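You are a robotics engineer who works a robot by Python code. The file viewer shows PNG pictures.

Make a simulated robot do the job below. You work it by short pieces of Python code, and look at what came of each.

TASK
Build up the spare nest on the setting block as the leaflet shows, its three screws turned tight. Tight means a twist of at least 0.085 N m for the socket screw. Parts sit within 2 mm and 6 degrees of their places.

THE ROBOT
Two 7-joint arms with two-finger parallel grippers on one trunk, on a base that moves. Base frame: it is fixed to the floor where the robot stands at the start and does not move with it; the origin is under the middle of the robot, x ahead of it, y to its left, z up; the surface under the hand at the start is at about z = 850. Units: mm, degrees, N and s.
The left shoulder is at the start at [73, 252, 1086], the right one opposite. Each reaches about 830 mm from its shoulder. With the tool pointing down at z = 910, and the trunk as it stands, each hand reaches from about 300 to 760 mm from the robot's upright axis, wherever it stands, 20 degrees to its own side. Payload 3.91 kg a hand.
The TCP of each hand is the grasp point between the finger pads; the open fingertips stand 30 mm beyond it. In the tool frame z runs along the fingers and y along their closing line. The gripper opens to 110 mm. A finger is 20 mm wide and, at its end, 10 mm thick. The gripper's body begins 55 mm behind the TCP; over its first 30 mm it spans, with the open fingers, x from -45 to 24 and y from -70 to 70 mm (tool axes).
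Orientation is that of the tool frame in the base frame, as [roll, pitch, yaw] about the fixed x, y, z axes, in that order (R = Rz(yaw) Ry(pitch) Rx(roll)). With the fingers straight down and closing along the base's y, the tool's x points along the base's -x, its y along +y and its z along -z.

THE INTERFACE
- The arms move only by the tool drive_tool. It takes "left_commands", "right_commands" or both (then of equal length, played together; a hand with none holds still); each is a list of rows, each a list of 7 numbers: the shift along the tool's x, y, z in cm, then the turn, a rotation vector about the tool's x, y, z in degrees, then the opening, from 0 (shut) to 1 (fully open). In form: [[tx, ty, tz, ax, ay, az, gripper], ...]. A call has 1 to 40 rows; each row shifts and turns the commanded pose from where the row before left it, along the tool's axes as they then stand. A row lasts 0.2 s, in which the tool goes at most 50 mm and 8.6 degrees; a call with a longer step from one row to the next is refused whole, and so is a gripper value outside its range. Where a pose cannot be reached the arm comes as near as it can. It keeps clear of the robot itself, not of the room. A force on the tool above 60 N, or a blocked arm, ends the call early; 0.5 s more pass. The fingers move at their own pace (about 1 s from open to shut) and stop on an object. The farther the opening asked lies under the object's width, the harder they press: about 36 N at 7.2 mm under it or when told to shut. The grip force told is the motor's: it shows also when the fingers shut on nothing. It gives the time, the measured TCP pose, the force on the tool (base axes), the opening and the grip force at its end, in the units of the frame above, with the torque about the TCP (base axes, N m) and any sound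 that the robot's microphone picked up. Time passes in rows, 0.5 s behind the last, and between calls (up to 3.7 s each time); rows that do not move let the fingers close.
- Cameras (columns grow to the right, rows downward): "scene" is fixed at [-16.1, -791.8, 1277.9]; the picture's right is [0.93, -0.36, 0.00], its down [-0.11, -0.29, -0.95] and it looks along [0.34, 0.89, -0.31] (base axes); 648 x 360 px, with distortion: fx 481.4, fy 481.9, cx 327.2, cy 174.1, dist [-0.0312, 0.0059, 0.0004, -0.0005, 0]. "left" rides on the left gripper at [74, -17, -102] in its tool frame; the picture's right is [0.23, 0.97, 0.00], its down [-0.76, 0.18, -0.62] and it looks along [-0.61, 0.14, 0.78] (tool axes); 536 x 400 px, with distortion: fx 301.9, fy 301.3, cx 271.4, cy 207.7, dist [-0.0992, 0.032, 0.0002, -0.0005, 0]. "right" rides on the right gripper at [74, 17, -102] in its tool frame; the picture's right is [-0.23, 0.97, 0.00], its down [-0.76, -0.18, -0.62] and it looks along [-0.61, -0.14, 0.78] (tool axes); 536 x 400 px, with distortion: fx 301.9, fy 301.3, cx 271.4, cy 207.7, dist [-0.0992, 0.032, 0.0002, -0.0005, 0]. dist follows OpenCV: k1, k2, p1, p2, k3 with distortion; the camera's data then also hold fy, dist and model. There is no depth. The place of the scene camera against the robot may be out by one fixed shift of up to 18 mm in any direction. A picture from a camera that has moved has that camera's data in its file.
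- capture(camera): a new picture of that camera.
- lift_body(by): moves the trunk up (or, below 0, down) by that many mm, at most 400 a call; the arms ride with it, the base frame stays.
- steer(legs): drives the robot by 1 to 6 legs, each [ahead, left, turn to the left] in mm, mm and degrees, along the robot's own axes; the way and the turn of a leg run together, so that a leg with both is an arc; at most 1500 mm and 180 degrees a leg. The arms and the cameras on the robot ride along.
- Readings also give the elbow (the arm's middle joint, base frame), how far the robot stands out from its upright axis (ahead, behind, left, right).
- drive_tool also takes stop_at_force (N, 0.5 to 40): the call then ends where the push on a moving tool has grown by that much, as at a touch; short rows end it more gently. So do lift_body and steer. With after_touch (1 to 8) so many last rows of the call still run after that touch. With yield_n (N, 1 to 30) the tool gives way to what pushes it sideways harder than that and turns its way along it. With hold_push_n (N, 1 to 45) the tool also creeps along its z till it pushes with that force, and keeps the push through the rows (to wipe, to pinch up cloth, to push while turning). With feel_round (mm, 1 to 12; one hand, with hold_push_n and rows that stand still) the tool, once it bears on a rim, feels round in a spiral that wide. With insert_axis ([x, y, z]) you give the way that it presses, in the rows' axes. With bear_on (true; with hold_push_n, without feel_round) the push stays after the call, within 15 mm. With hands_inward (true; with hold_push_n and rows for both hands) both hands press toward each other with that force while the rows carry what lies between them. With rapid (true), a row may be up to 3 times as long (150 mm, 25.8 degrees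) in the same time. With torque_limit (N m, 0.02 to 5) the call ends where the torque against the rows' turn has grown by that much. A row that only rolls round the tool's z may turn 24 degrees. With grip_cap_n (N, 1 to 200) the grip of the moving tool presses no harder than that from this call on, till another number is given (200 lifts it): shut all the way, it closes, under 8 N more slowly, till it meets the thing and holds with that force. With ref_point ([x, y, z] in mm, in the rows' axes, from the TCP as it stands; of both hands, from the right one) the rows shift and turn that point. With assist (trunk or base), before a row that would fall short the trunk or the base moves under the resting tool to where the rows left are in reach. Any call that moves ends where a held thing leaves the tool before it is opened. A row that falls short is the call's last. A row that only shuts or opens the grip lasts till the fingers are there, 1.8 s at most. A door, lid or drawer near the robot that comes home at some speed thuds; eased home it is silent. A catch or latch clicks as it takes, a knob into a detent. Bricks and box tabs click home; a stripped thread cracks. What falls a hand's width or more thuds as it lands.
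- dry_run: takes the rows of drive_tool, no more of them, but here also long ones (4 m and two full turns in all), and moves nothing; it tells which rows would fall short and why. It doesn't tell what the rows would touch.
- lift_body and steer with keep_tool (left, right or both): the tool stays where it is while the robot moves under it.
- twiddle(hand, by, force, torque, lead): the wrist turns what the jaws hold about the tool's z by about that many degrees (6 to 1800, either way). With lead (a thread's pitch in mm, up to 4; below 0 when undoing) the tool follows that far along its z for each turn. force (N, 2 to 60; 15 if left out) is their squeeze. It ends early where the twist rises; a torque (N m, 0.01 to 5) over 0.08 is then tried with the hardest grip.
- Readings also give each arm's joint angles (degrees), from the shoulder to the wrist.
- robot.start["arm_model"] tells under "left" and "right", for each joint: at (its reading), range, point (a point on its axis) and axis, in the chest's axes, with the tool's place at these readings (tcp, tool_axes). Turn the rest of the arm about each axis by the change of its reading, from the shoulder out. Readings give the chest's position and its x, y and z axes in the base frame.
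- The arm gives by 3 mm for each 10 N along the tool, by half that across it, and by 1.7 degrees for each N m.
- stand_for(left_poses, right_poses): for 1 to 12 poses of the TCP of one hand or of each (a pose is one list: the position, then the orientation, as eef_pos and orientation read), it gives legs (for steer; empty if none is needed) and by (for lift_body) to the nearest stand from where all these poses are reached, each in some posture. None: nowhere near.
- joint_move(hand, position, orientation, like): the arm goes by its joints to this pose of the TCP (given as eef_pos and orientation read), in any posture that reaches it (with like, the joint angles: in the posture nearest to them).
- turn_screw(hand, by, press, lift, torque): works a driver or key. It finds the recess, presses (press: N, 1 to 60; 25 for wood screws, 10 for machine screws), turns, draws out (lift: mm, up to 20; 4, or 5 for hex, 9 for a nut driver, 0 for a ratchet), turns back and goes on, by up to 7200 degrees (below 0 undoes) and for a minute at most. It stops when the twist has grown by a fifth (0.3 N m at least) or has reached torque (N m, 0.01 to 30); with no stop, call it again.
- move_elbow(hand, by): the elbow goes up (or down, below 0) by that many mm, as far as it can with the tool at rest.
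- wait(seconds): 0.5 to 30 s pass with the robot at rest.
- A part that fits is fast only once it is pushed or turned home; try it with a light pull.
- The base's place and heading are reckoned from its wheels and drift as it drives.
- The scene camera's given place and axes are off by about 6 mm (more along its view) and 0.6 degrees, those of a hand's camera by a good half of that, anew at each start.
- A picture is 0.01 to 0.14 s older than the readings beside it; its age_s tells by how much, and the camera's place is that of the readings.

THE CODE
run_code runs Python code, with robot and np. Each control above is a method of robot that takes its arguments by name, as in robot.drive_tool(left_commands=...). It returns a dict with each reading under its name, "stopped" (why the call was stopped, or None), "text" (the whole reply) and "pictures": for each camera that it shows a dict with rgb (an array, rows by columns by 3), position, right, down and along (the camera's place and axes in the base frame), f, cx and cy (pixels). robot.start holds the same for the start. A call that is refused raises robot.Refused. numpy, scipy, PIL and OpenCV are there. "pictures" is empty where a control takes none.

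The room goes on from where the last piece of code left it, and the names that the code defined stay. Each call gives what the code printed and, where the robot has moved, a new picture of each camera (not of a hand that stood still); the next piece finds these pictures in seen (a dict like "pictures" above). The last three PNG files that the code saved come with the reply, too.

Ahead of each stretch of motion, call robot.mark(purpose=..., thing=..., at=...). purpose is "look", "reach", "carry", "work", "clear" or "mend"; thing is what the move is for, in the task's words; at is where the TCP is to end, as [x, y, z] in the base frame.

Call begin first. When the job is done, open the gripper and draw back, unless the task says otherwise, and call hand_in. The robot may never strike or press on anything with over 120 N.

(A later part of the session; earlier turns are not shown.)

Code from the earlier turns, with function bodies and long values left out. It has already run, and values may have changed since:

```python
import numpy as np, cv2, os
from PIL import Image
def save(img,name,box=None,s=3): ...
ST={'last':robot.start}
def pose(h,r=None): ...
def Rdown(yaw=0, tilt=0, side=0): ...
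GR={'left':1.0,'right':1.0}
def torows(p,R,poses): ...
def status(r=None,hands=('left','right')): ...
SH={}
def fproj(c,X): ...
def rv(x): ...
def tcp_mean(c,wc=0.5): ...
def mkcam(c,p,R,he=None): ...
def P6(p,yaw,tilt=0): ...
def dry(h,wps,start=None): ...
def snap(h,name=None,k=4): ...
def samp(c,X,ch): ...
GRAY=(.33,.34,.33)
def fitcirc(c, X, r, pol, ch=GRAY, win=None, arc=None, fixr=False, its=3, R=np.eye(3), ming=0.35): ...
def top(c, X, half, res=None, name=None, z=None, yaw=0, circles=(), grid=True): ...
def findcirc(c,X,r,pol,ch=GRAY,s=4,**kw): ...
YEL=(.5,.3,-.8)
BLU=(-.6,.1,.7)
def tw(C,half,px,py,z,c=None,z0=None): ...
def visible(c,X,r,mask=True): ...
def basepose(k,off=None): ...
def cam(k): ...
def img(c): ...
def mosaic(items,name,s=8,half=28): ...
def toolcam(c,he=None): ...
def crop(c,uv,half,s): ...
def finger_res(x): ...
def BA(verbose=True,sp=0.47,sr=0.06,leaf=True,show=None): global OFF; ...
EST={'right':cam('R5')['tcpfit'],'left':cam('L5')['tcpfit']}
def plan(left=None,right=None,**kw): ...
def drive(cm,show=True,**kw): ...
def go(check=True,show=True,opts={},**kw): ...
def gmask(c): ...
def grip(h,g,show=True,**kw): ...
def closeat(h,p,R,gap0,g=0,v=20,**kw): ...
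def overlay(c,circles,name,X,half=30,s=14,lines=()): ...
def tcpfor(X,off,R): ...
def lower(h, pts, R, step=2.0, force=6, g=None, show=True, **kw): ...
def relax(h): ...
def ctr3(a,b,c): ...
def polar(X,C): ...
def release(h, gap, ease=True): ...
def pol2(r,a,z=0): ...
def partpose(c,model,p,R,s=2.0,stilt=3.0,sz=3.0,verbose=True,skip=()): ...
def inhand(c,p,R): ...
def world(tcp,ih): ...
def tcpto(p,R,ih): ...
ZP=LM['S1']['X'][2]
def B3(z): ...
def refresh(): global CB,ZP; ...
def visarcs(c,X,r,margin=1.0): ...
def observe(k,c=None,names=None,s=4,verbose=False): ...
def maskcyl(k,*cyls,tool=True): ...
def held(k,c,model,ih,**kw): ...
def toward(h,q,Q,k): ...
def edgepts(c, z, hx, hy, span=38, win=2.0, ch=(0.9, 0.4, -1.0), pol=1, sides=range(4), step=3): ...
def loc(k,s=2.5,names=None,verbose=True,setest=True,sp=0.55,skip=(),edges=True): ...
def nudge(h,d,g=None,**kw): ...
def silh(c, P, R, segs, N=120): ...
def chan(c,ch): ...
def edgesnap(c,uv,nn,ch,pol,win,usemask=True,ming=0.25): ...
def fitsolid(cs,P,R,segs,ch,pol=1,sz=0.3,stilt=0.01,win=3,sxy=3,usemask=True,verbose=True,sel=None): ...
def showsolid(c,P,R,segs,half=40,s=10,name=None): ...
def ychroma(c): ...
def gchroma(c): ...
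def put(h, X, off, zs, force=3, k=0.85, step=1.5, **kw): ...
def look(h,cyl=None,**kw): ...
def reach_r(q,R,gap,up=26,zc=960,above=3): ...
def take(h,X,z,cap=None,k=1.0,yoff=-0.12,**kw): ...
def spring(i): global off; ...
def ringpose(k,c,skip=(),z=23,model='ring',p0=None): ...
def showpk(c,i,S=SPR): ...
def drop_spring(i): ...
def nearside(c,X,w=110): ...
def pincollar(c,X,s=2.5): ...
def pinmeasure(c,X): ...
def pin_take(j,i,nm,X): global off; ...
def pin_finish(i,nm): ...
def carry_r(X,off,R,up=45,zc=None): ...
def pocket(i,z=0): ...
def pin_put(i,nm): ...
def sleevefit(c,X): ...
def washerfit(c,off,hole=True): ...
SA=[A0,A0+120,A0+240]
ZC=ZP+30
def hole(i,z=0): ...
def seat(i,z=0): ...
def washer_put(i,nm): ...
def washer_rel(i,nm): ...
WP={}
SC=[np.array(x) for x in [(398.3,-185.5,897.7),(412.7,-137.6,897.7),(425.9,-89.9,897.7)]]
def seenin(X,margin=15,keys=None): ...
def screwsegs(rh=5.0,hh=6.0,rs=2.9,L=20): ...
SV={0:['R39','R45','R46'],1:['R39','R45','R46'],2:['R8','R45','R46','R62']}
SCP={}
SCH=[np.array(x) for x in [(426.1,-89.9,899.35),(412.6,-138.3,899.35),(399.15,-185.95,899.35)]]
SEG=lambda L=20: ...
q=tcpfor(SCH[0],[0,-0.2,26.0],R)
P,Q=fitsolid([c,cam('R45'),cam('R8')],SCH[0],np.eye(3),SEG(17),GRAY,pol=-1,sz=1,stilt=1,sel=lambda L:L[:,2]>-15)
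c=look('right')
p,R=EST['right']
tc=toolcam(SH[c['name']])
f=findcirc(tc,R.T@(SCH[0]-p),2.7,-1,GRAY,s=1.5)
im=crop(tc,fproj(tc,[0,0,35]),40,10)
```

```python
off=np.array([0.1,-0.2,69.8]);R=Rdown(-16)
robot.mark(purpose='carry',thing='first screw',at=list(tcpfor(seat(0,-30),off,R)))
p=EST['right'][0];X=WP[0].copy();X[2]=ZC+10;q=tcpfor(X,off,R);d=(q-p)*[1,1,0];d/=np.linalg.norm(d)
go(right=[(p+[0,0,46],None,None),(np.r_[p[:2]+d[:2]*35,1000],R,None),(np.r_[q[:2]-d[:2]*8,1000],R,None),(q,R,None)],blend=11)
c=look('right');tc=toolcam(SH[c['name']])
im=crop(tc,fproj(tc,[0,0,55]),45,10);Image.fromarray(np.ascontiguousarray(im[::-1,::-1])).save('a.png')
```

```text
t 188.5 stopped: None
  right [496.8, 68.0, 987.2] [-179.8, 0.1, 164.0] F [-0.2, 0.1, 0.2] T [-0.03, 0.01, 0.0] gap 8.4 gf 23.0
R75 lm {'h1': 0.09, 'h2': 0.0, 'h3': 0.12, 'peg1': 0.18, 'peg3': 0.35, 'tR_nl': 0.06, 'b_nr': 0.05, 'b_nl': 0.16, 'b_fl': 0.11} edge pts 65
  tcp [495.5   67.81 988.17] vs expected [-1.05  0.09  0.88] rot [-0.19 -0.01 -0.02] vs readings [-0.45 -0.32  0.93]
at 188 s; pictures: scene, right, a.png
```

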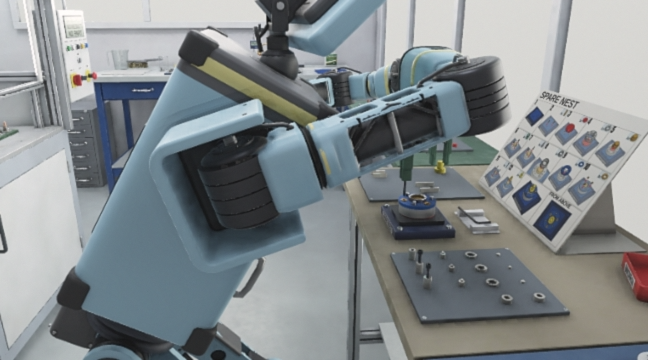

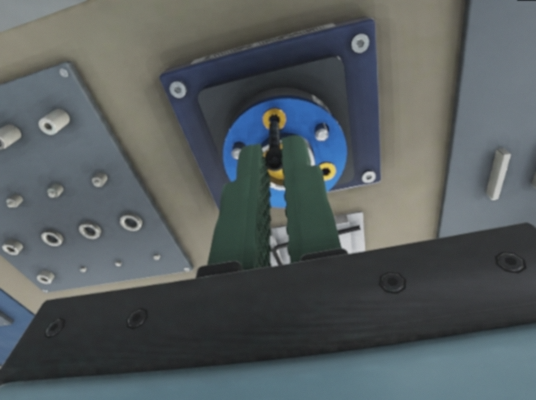

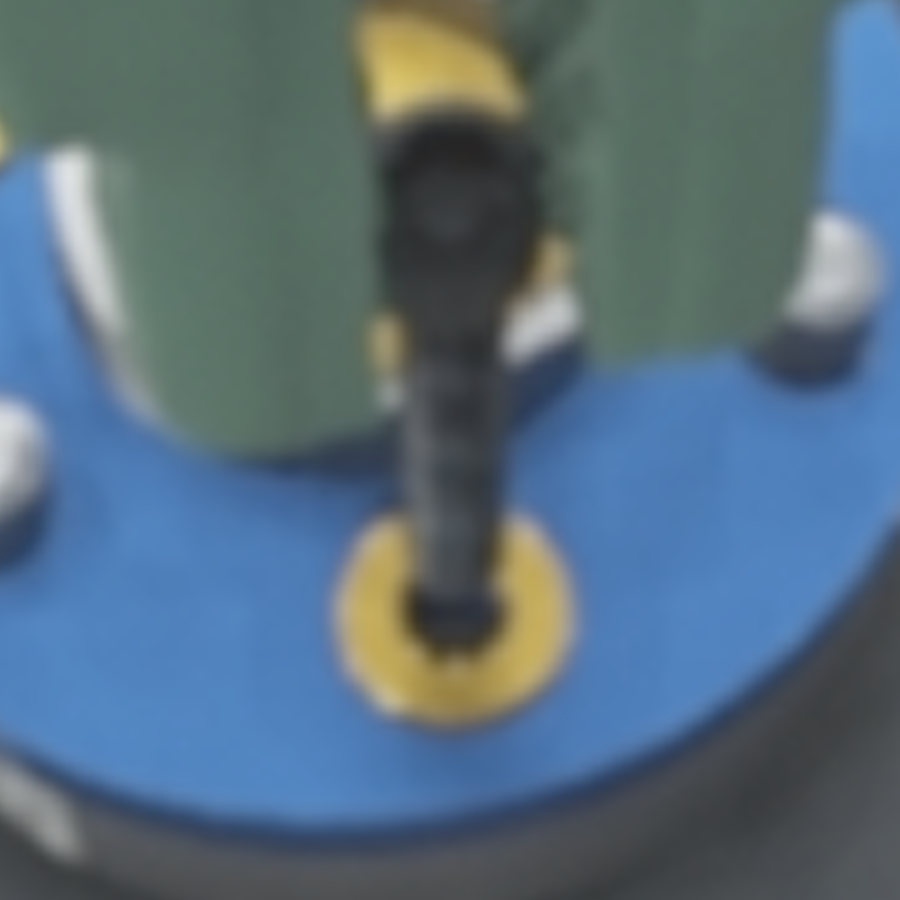

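```python
cr=c;p,R=EST['right']
cl=look('left');save(cl,'b.png',s=2)
tipw=p+R@off;print(tipw,fproj(cl,tipw))
RT=np.diag([-1.,1,-1])
a=showsolid(tc,np.array([0.1,-0.2,26.36]),RT,SEG(43.4),45,10)
Image.fromarray(a).save('a.png')
mosaic([(cl,tipw+[0,0,15])],'c.png',s=10,half=45)
```

```text
L40 lm {'tL_fr': 0.6, 'tL_nr': 0.08, 'b_nl': 0.27, 'b_fl': 0.02} edge pts 0
  tcp [681.8  215.48 960.47] vs expected [-0.7  -0.47 -0.07] rot [-0.01 -0.04  0.08] vs readings [ 1.15 -0.58 -0.01]
[495.36  67.4  918.37] [ 47.31 301.01]
at 188 s; pictures: b.png, a.png, c.png
```

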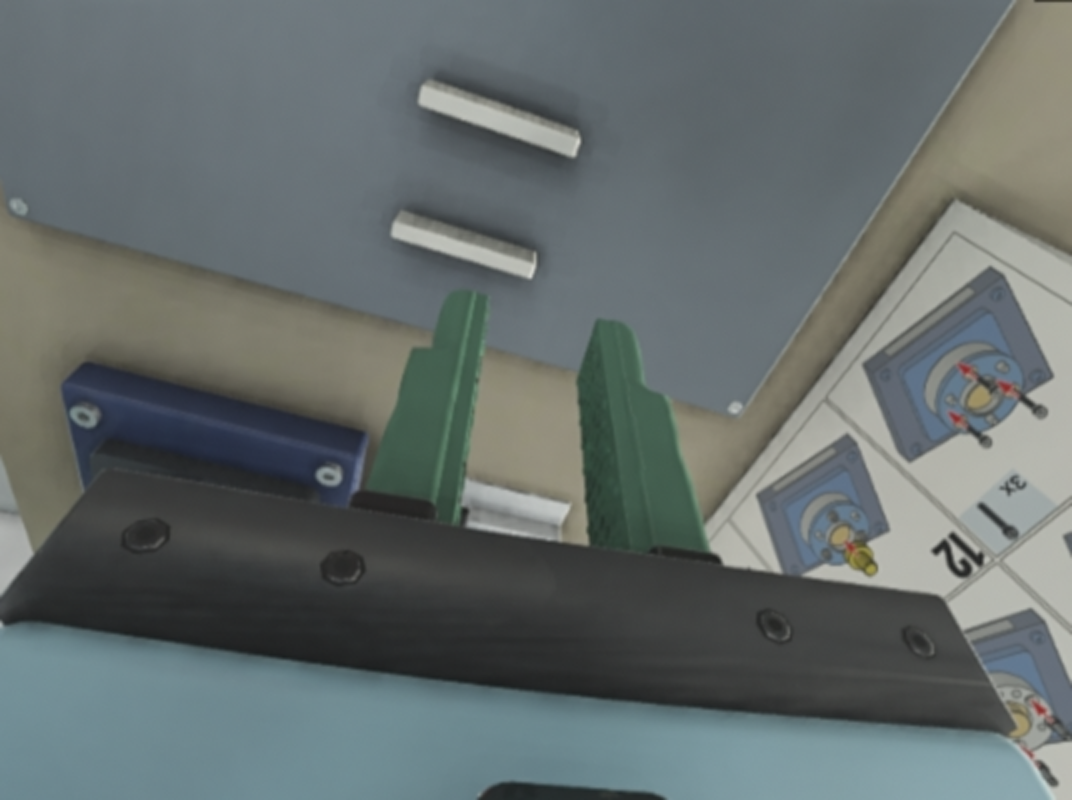

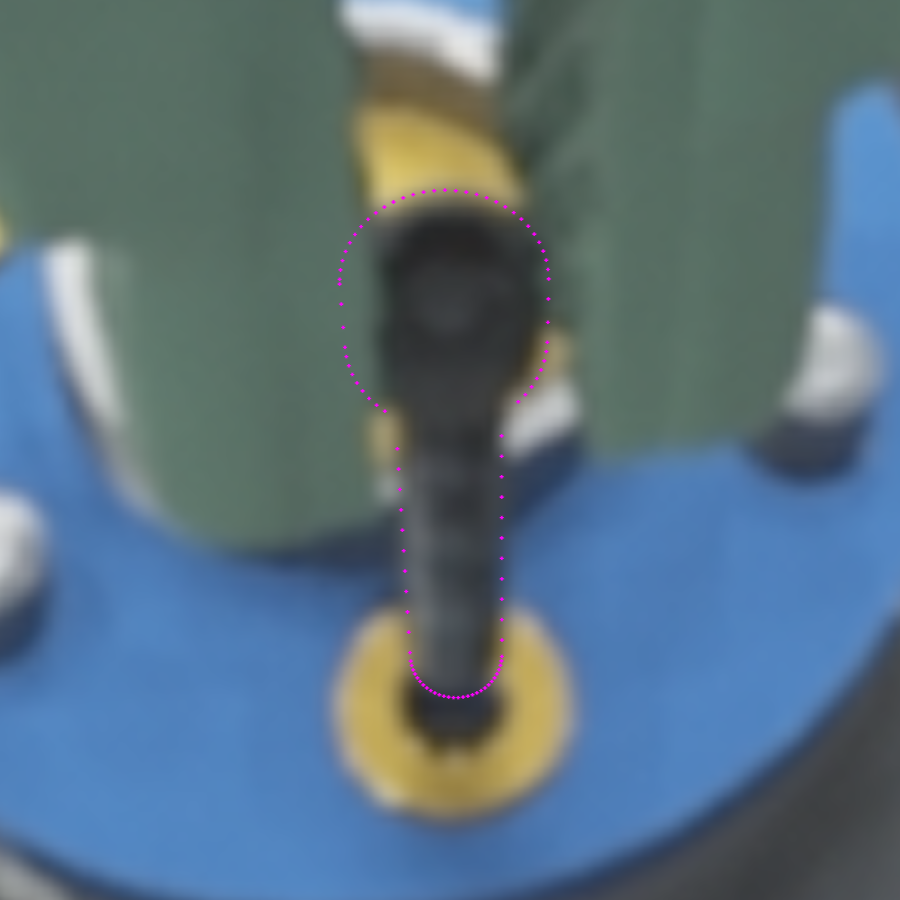

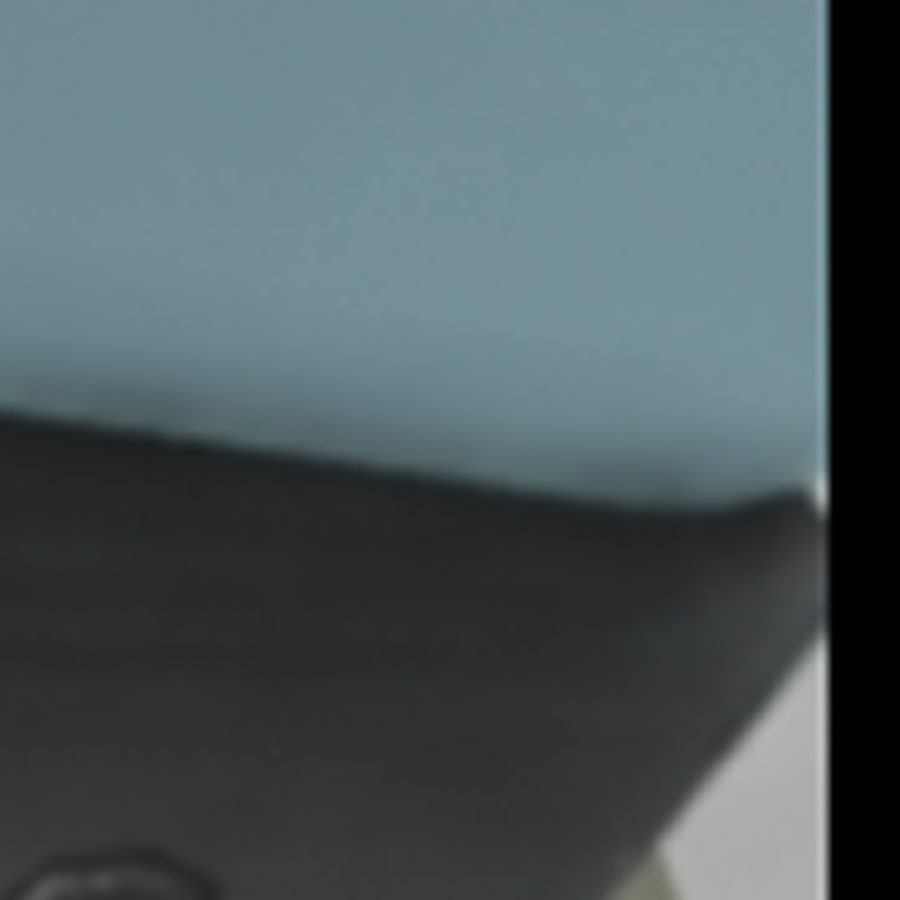

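```python
def dark(tc,lo=25,hi=110):
    d=dict(tc);d['rgb']=np.clip((tc['img']-lo)/(hi-lo)*255,0,255).astype(np.uint8);d['img']=d['rgb'].astype(np.float32);return d
def screwfit(c,z=26.36,L=43.4,x0=0.1,show='a.png'):
    tc=toolcam(SH[c['name']])
    m=np.ones(1)
    P,Q=fitsolid([tc],np.array([x0,-0.2,z]),RT,SEG(L),lambda c:img(c).max(2),pol=-1,sz=0.1,stilt=1.5,win=1.5,sxy=0.7,usemask=False,
                 sel=lambda L_:((L_[:,2]>-0.6)&(L_[:,0]>2.8))|((L_[:,2]<-20)))
    T=P+Q@np.array([0,0,-L]);print('  head',P,'tip',T)
    if show: Image.fromarray(np.hstack([showsolid(dark(tc),P,Q,SEG(L),35,12),showsolid(tc,P,Q,SEG(L),35,12)])).save(show)
    return P,T
P,T=screwfit(cr)
p,R=EST['right']
print('tip - washer',p+R@T-WP[0],'tip - seat',p+R@T-seat(0),'washer - seat',WP[0]-seat(0))
```

```text
solid [ 0.44 -0.44 26.36] tilt [-0.32 -0.43] grow px 0.54 mad px 0.10 n 60
  head [ 0.44 -0.44 26.36] tip [ 0.11 -0.2  69.76]
tip - washer [-1.05 -0.14  9.13] tip - seat [-0.71  0.6  10.93] washer - seat [0.35 0.74 1.8 ]
at 188 s; pictures: a.png
```

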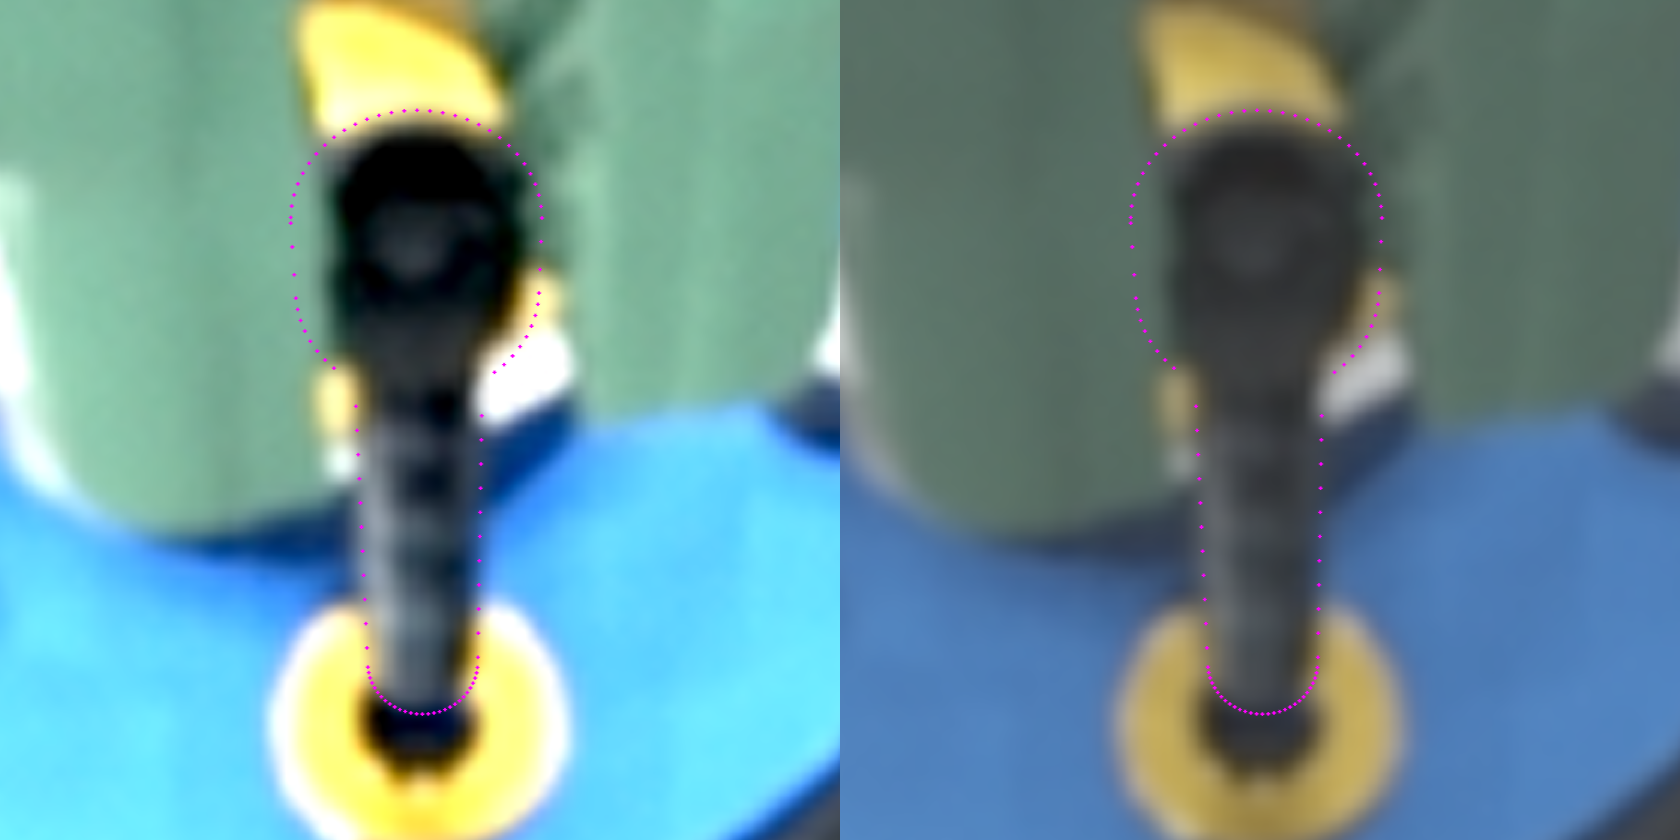

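```python
def screw_in(i,T,k=0.6,force=3.0,zend=-31.2):
    p,R=EST['right'];X=0.55*WP[i]+0.45*seat(i);X[2]=ZC
    q=tcpfor(X,T,R);q[:2]=p[:2]+k*(q[:2]-p[:2])
    N_=B3(ZC)+pol2(30,SA[i]);dl=np.r_[(N_-X)[:2],0]
    legs=[(q+[0,0,4.5],2.5),(q+[0,0,-1],1.2),(q+0.6*dl+[0,0,-9],2.5),(q+dl+[0,0,-26],4),(q+dl+[0,0,zend],1.2)]
    poses=[];a=p
    for b,s in legs:
        if b[2]>a[2]-0.2: continue
        n=max(1,int(np.ceil(np.linalg.norm(b-a)/s-1e-6)));poses+=[(a+(b-a)*(j+1)/n,R,GR['right']) for j in range(n)];a=b
    drive({'right_commands':torows(p,R,poses)},stop_at_force=force)
    c=look('right');p,R=EST['right'];print('tip - seat (cover top = 0)',p+R@T-seat(i));return c
c=screw_in(0,T)
tc=toolcam(SH[c['name']]);im=crop(tc,fproj(tc,[0,0,40]),45,10);Image.fromarray(np.ascontiguousarray(im[::-1,::-1])).save('a.png')
```

```text
t 193.6 stopped: stopped in row 22 (right hand): the force on the tool changed by as much as was asked; the commanded pose now lies on the row's line, as far along as the tool got
  right [496.4, 67.9, 948.4] [-179.9, 0.1, 164.0] F [-0.6, -0.8, 0.1] T [-0.03, -0.02, 0.02] gap 8.4 gf 23.1
   * ["stopped in row 22 (right hand): the force on the tool changed by as much as was asked; the commanded pose now lies on the row's line, as far along as the tool got"]
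R76 lm {'h1': 0.27, 'h2': 0.02, 'h3': 0.07, 'peg2': 0.21, 'peg3': 0.18, 'tR_nl': 0.16, 'b_nr': 0.09, 'b_nl': 0.15, 'b_fl': 0.1} edge pts 65
  tcp [496.29  67.16 946.9 ] vs expected [-0.11 -0.74 -1.5 ] rot [-0.04 -0.03 -0.05] vs readings [-0.79 -0.45 -0.93]
tip - seat (cover top = 0) [  0.19  -0.   -30.34]
at 194 s; pictures: scene, right, a.png
```

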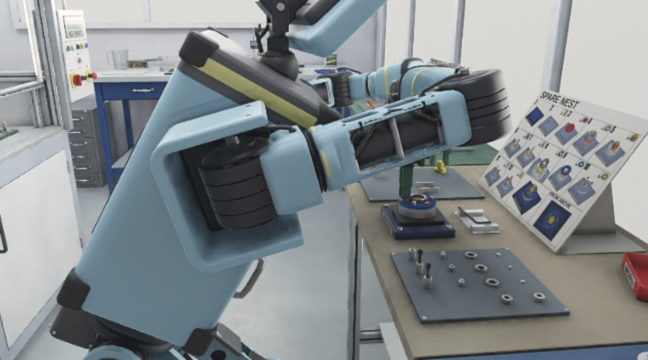

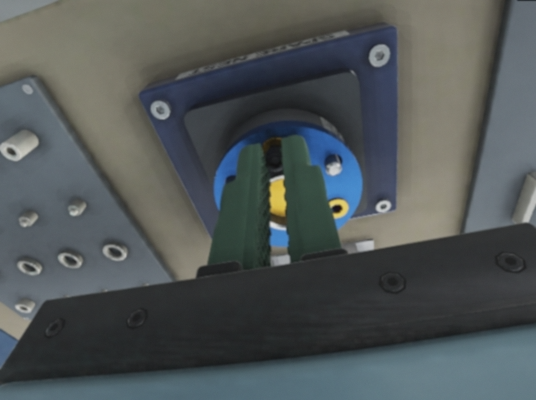

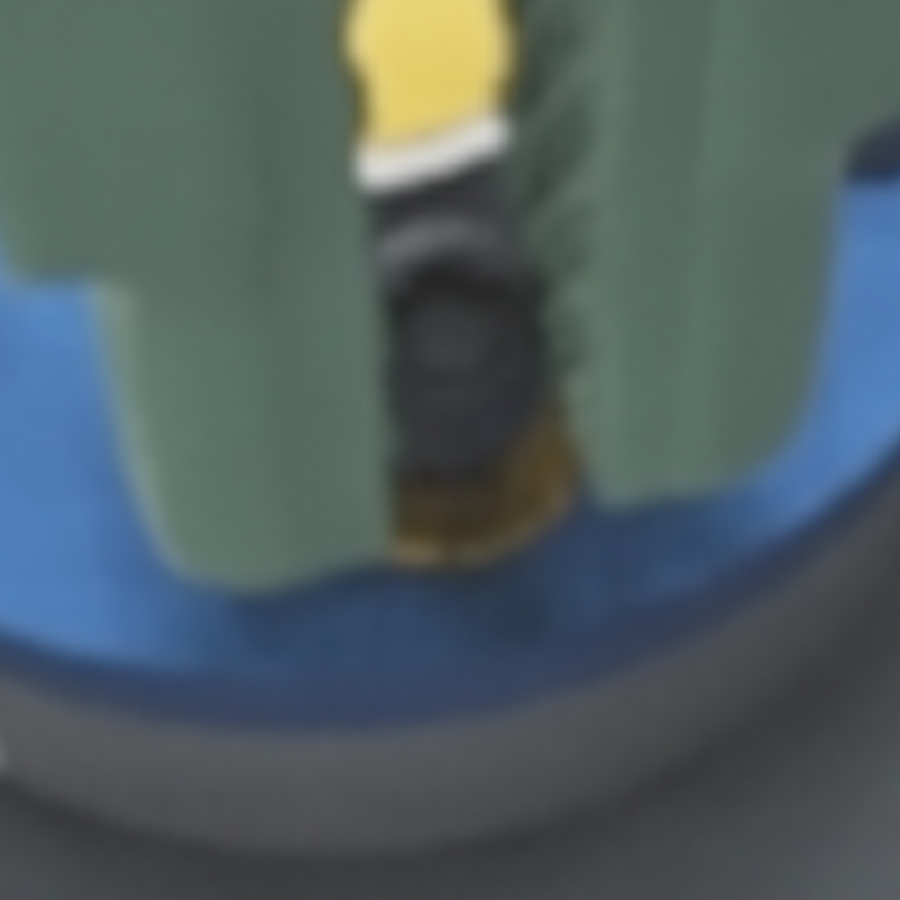

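```python
print(ST['last']['text'])
print(robot.twiddle.__doc__)
```

```text
t: 193.6
left_eef_pos: [681.4, 216.3, 960.6]
left_orientation: [-179.8, 0.2, 79.7]
left_contact_force: [0.6, -0.9, -0.3]
left_ft_torque: [-0.03, 0.0, 0.02]
left_finger_gap: 25.8
left_finger_force: 0.1
left_joint angles: [121.7, 47.7, -80.8, 92.8, 91.4, -99.8, -42.6]
left_elbow: [494.2, 452.2, 1098.0]
right_eef_pos: [496.4, 67.9, 948.4]
right_orientation: [-179.9, 0.1, 164.0]
right_contact_force: [-0.6, -0.8, 0.1]
right_ft_torque: [-0.03, -0.02, 0.02]
right_finger_gap: 8.4
right_finger_force: 23.1
right_joint angles: [135.5, -2.6, -96.2, 92.8, -75.5, 82.7, -82.6]
right_elbow: [422.1, -230.5, 1171.5]
right joints allow a turn about the tool's z of: [240.0, -90.0]
trunk travel left (down, up): [-352.0, 163.0]
robot x, y, heading: [82.1, 55.0, -12.2]
stands out: [610.0, 306.0, 550.0, 309.0]
chest position: [135.0, 44.2, 1098.2]
chest axes: [[0.8408, -0.1832, -0.5094], [0.2129, 0.9771, 0.0], [0.4977, -0.1085, 0.8605]]
stopped in row 22 (right hand): the force on the tool changed by as much as was asked; the commanded pose now lies on the row's line, as far along as the tool got
None
at 194 s; pictures: none, as the robot has not moved
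```

```python
def twid(h,**kw):
    r=robot.twiddle(hand=h,**kw);ST['last']=r;GR[h]=r[h+'_finger_gap']/110;EST[h]=pose(h);status(r,[h])
    print([l for l in r['text'].split('\n') if not l.startswith(('t:','left_','right_','trunk travel','robot x','stands out','chest '))]);return r
def headfit(c,X,name='a.png'):
    P,Q=fitsolid([c],X,np.eye(3),[SEG()[0]],lambda c:img(c).max(2),pol=-1,sz=0.05,stilt=0.01,win=2.5,sxy=2)
    if name: showsolid(c,P,Q,[SEG()[0]],35,12,name)
    return P
robot.mark(purpose='work',thing='first screw',at=list(EST['right'][0]))
r=twid('right',by=540,force=15,lead=0.05)
c=look('right')
X=B3(ZP+43.1)+pol2(30,SA[0]);P=headfit(c,X);print(P-X)
```

```text
t 233.3 stopped: None
  right [496.7, 67.2, 947.6] [179.9, -0.1, -16.5] F [0.5, 0.8, -0.1] T [0.04, 0.0, 0.01] gap 35.8 gf 0.1
['fingers rolled: 540.0', 'strokes: 5']
R77 lm {'tR_nl': 0.13, 'tL_nr': 0.07, 'b_nr': 0.12, 'b_nl': 0.17} edge pts 27
  tcp [496.42  66.39 947.29] vs expected [-0.28 -0.81 -0.31] rot [ 0.   -0.   -0.09] vs readings [ 0.06 -0.82  0.07]
  solid [496.98  66.34 920.58] tilt [-0.  0.] grow px -0.06 mad px 0.08 n 92
[ 0.71 -0.47 -0.  ]
at 233 s; pictures: scene, right, a.png
```

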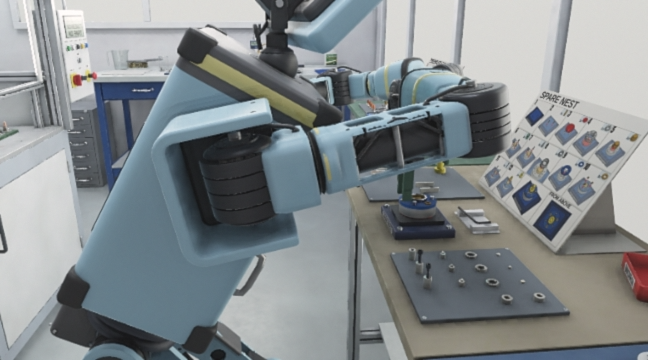

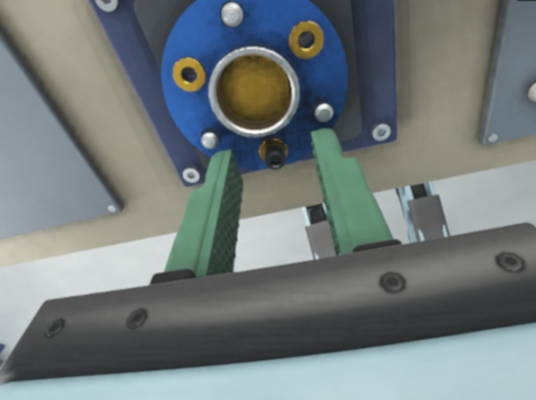

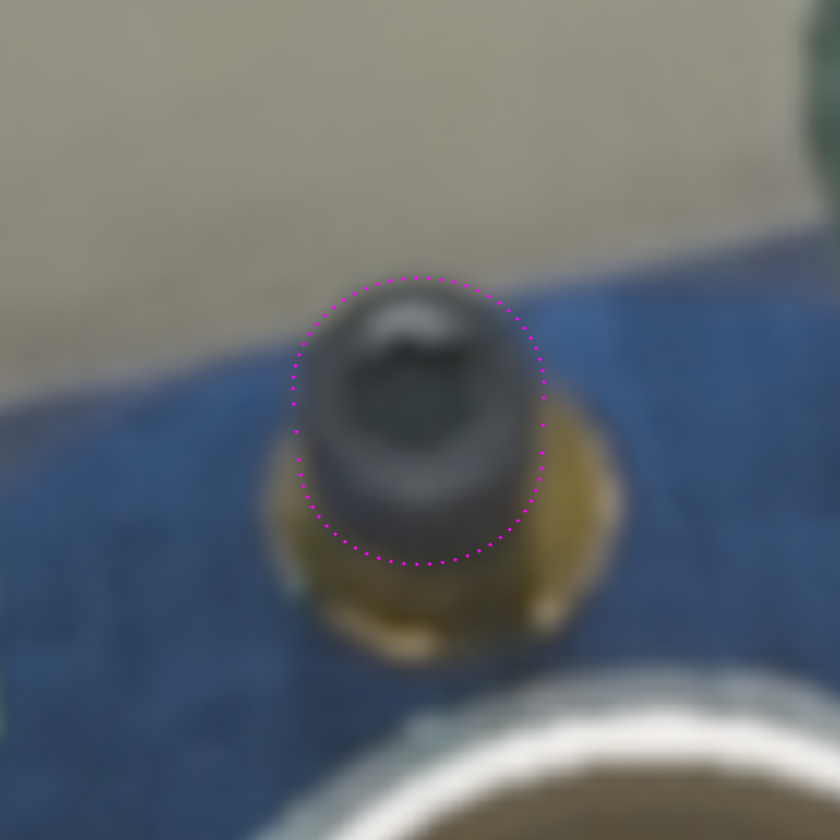

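```python
def rollrows(a,g,mx=23.5):
    # eased roll about the tool's z
    n=int(np.ceil(abs(a)/mx+0.9));w=np.ones(n)
    if n>2: w[0]=w[-1]=0.55
    w=w/w.sum()*a
    return [[0,0,0,0,0,float(x),float(g)] for x in w]
def room(h): return ST['last'][h+" joints allow a turn about the tool's z of"] if (h+" joints allow a turn about the tool's z of") in ST['last'] else None
print(room('right'),ST['last']['right_joint angles'])
G=17/110
rows=[[0,0,0,0,0,0,G]]+rollrows(-255,G)+[[0,0,0,0,0,0,0]]+rollrows(305,0)+[[0,0,0,0,0,0,G]]
print(len(rows),robot.dry_run(right_commands=rows)['text'])
```

```text
None [131.0, -2.3, -92.8, 92.9, -79.5, 86.4, 98.9]
29 every row is in reach
at 233 s; pictures: scene
```

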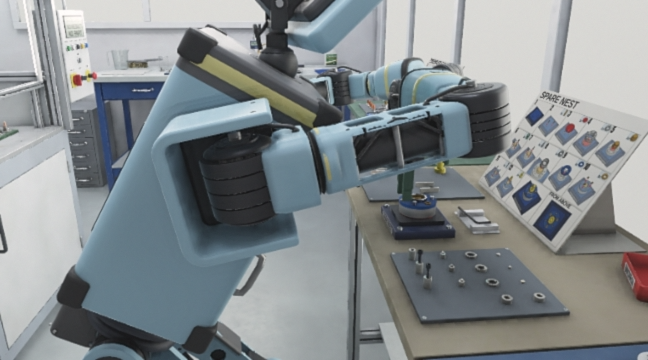

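```python
r=drive({'right_commands':rows},grip_cap_n=15,torque_limit=0.15)
print(ST['last']['right_joint angles'])
c=look('right')
def headz(c,i,z0,name='a.png'):
    N=B3(z0)+pol2(30,SA[i])
    P,Q=fitsolid([c],N,np.eye(3),[SEG()[0]],lambda c:img(c).max(2),pol=-1,sz=0.05,stilt=0.01,win=2.5,sxy=2,verbose=False)
    d=P-c['position'];t=((N-c['position'])[:2]@d[:2])/(d[:2]@d[:2]);Y=c['position']+t*d
    if name: showsolid(c,P,Q,[SEG()[0]],35,12,name)
    print('head top over plate %.2f'%(Y[2]-ZP),'side error',(Y-N)[:2]);return Y[2]
z=headz(c,0,ZP+40.8)
```

```text
t 241.3 stopped: None
  right [496.6, 67.4, 947.4] [-179.9, 0.1, -66.5] F [0.0, 0.1, 0.1] T [0.02, 0.04, 0.01] gap 17.0 gf 0.0
[132.2, -2.3, -95.0, 93.1, -78.2, 83.8, 148.5]
R78 lm {'b_nr': 0.14, 'b_nl': 0.36, 'b_fl': 0.06} edge pts 42
  tcp [495.99  66.39 947.12] vs expected [-0.42 -0.01 -0.17] rot [ 0.23 -0.04  0.13] vs readings [-0.16 -0.21 -0.36]
head top over plate 40.50 side error [0.05 0.01]
at 241 s; pictures: scene, right, a.png
```

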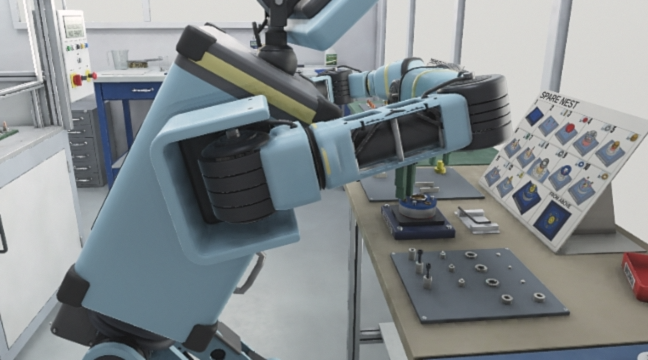

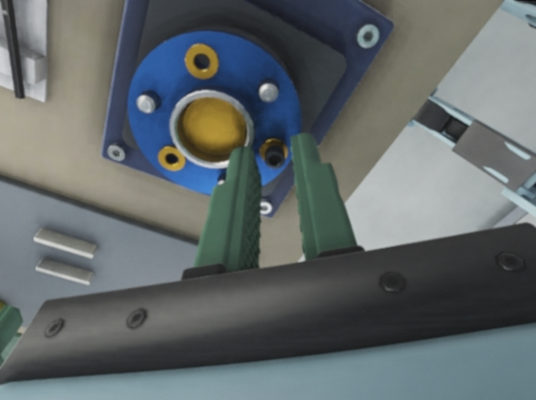

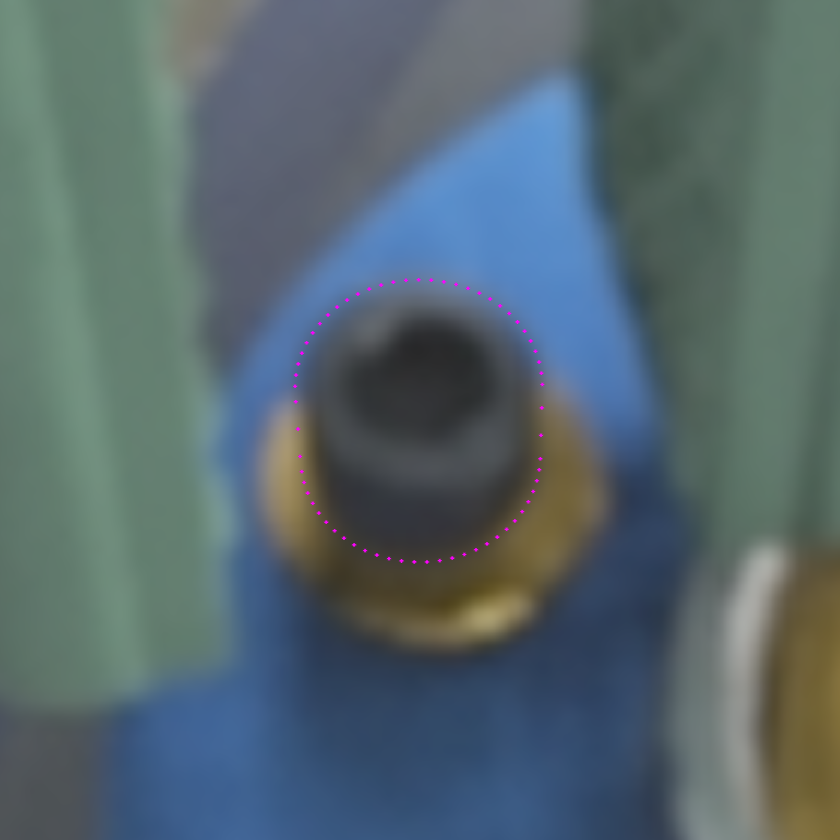

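```python
rows=rollrows(-305,G)+[[0,0,0,0,0,0,0]]+rollrows(305,0)+[[0,0,0,0,0,0,G]]
r=drive({'right_commands':rows},torque_limit=0.15)
print(ST['last']['right_joint angles'])
c=look('right')
z=headz(c,0,ZP+39.8);HZ={0:z}
R=Rdown(-96);q=tcpfor(SCH[1],[0,-0.2,26.0],R)
p,R0=EST['right']
print(dry('right',[(p+[0,0,30],Rdown(-200)),(q+[0,0,40],R),(q,R),(q+[0,0,75],Rdown(-60)),(hole(1,80),Rdown(48)),(hole(1,39),Rdown(48))]))
```

```text
t 248.5 stopped: None
  right [493.2, 70.3, 950.0] [179.9, 0.3, -66.3] F [-5.6, 4.3, 0.7] T [0.1, 0.11, 0.08] gap 16.2 gf 0.2
[132.4, -2.5, -94.5, 93.1, -77.7, 84.1, 148.5]
R79 lm {'b_nr': 0.2, 'b_fl': 0.15} edge pts 40
  tcp [493.15  69.03 948.1 ] vs expected [-0.05 -1.27 -1.9 ] rot [ 0.03  0.02 -0.  ] vs readings [-0.13 -1.06 -0.64]
head top over plate 39.72 side error [-0.06 -0.01]
every row is in reach
at 248 s; pictures: scene, a.png
```

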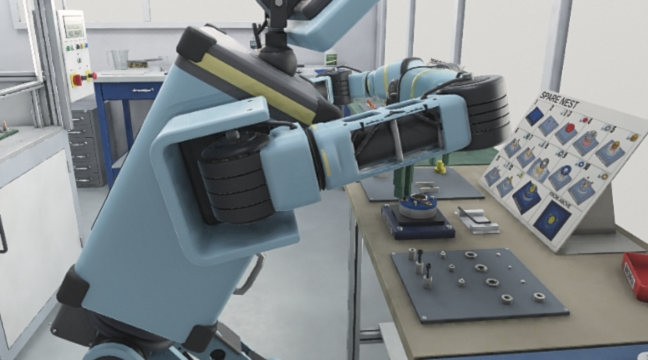

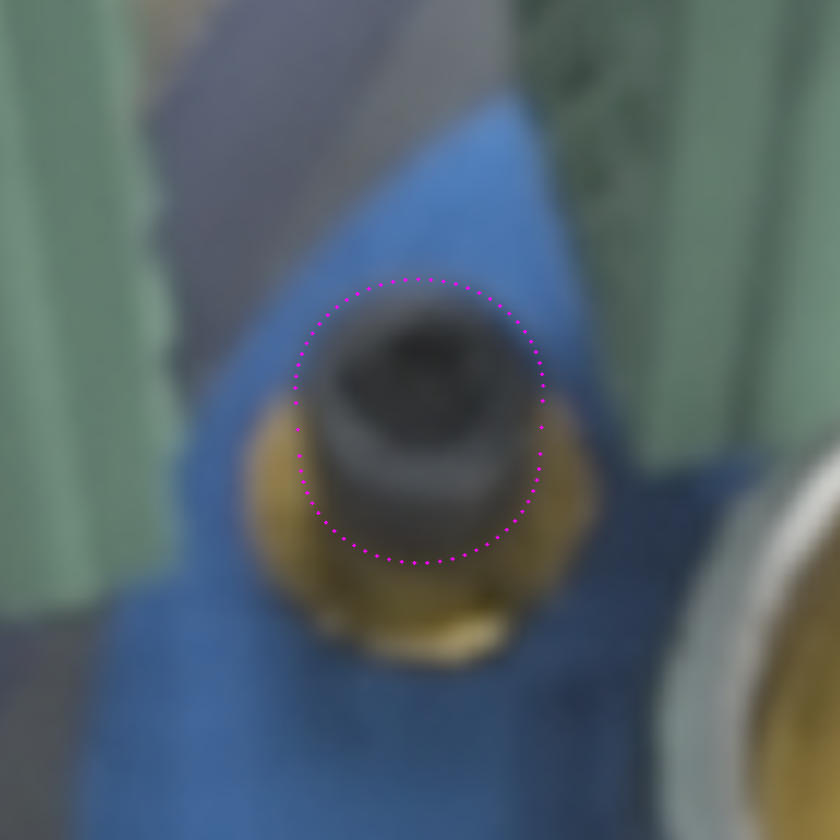

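```python
print(r['text'])
save(SH['R79'],'a.png',box=(110,0,400,260),s=4)
save(SH['R78'],'b.png',box=(110,0,400,260),s=4)
cs=snap('scene');save(cs,'c.png',box=(370,140,470,250),s=9)
```

```text
t: 248.5
left_eef_pos: [679.7, 216.3, 961.6]
left_orientation: [-179.8, 0.2, 79.7]
left_contact_force: [0.0, -0.2, 0.5]
left_ft_torque: [-0.01, 0.0, -0.01]
left_finger_gap: 25.8
left_finger_force: 0.2
left_joint angles: [120.7, 47.7, -81.2, 92.7, 91.0, -99.0, -42.8]
left_elbow: [493.2, 459.3, 1097.5]
right_eef_pos: [493.2, 70.3, 950.0]
right_orientation: [179.9, 0.3, -66.3]
right_contact_force: [-5.6, 4.3, 0.7]
right_ft_torque: [0.1, 0.11, 0.08]
right_finger_gap: 16.2
right_finger_force: 0.2
right_joint angles: [132.4, -2.5, -94.5, 93.1, -77.7, 84.1, 148.5]
right_elbow: [422.3, -233.0, 1162.7]
right joints allow a turn about the tool's z of: [30.0, -320.0]
trunk travel left (down, up): [-357.0, 158.0]
robot x, y, heading: [82.0, 55.0, -12.2]
stands out: [609.0, 304.0, 551.0, 309.0]
chest position: [134.2, 45.2, 1105.3]
chest axes: [[0.845, -0.1843, -0.502], [0.2129, 0.9771, -0.0003], [0.4906, -0.1066, 0.8648]]
at 248 s; pictures: a.png, b.png, c.png
```

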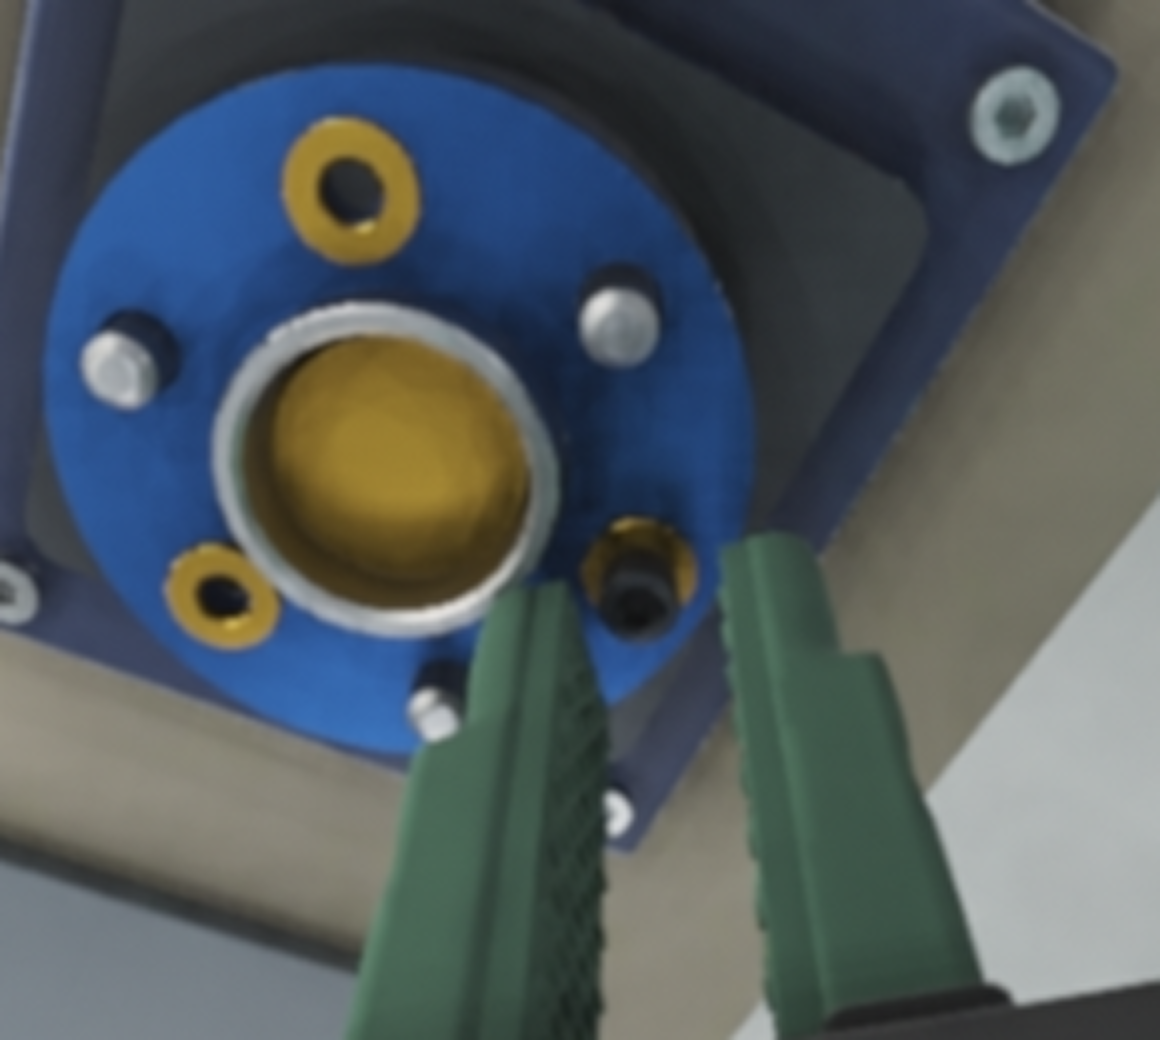

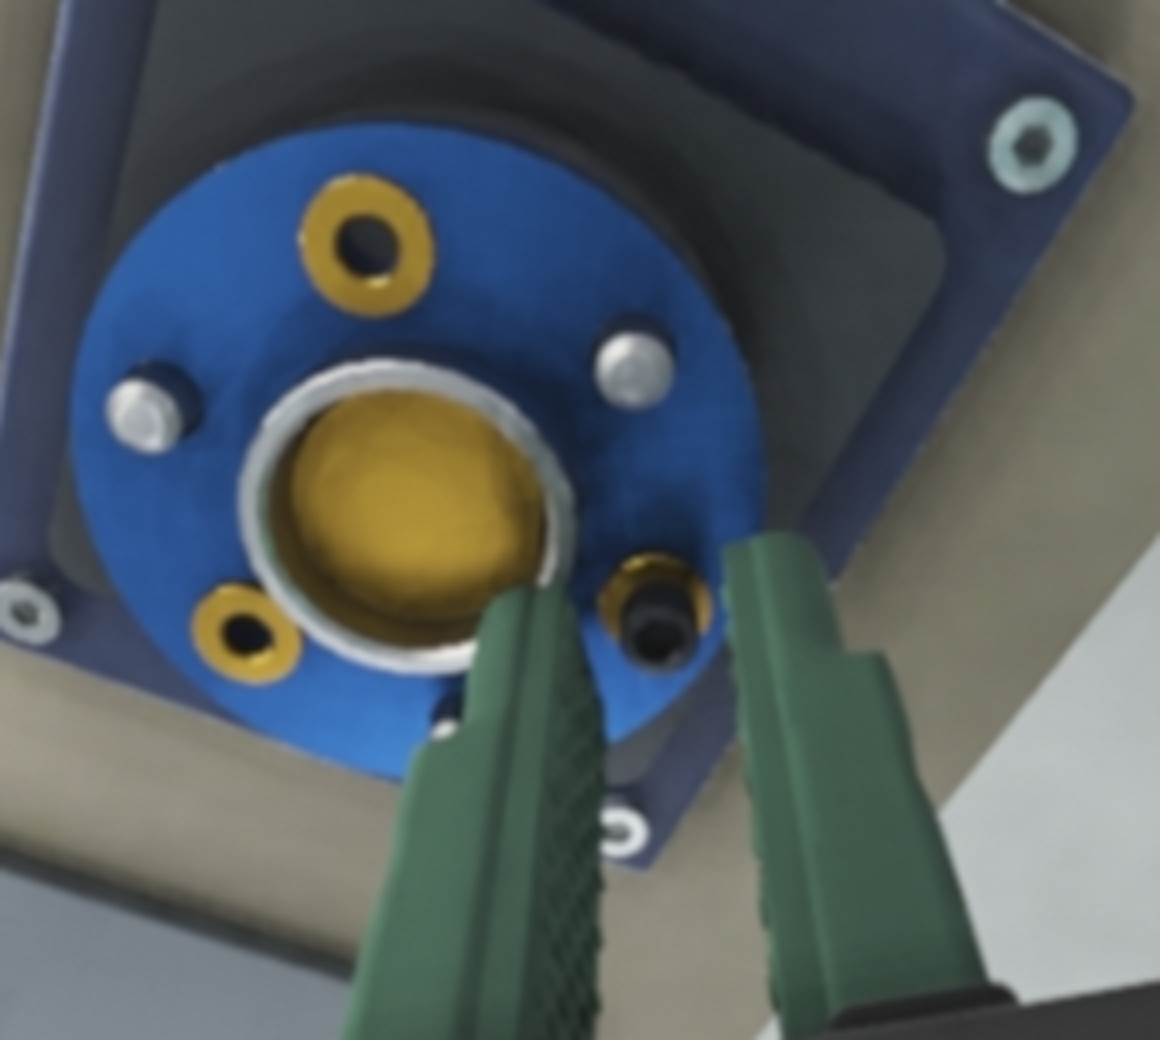

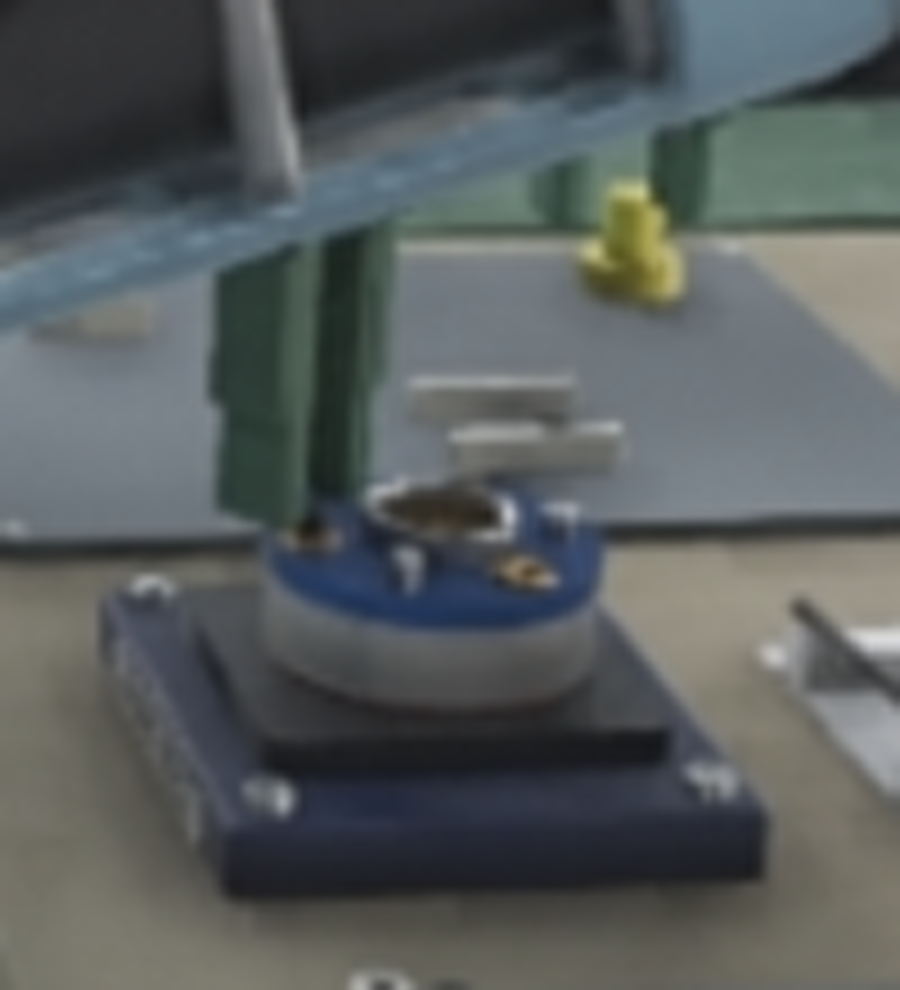

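```python
def sleevetop(c,show=None,z0=36.4):
    # pose of the sleeve's top ring from one view (radius known), against the level fit
    o=findcirc(c,B3(ZP+z0),19.3,1,GRAY,s=2.5,win=2.0);i_=findcirc(c,B3(ZP+z0),16.3,-1,(0,0,1),s=2.5,win=2.0)
    print('  outer',o['X']-B3(ZP),round(o['r'],2),round(o['inl'],2),'inner',i_['X']-B3(ZP),round(i_['r'],2),round(i_['inl'],2))
    return o,i_
for k in ['R72','R77','R78','R79']:
    c=cam(k);print(k,c['position']-B3(ZP));sleevetop(c)
    for j in (1,2):
        f=findcirc(c,WP[j],6.85,1,YEL,s=1.5);print('   washer',j,f['X']-WP[j],round(f['r'],2))
    f=findcirc(c,B3(ZC),42,1,BLU,s=1.5,win=3);print('   cover',f['X']-B3(ZC),round(f['r'],2),round(f['inl'],2))
Image.fromarray(np.hstack([overlay(cam(k),[(B3(ZP+36.4),19.3),(B3(ZP+36.4),16.3)],None,B3(ZP+36),60,7) for k in ('R78','R79')])).save('a.png')
```

```text
R72 [-41.33   1.34 157.08]
  outer [ 0.12  0.46 36.4 ] 19.19 0.66 inner [-0.06  0.36 36.4 ] 16.29 0.74
   washer 1 [-0.07 -0.08  0.  ] 6.8
   washer 2 [-0.02 -0.05  0.  ] 6.77
   cover [-0.45  0.73  0.  ] 40.87 0.53
R77 [ 34.03 -25.32 165.21]
  outer [ 1.09  1.19 36.4 ] 19.27 0.81 inner [ 1.52  1.21 36.4 ] 16.48 0.72
   washer 1 [1.87 0.53 0.  ] 6.88
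   washer 2 [1.03 0.49 0.  ] 6.82
   cover [1.12 1.08 0.  ] 40.86 0.46
R78 [-14.25 -61.95 164.79]
  outer [ 1.78  0.85 36.4 ] 19.22 0.68 inner [ 2.12  1.38 36.4 ] 16.91 0.55
   washer 1 [1.96 0.3  0.  ] 6.82
   washer 2 [1.18 0.2  0.  ] 6.76
   cover [1.33 0.63 0.  ] 40.84 0.75
R79 [-16.33 -59.53 165.49]
  outer [ 1.48 -1.07 36.4 ] 19.49 0.57 inner [ 1.83 -1.3  36.4 ] 16.56 0.62
   washer 1 [ 1.  -1.8  0. ] 6.82
   washer 2 [ 1.18 -1.42  0.  ] 6.92
   cover [ 0.7  -0.83  0.  ] 41.35 0.67
at 248 s; pictures: a.png
```

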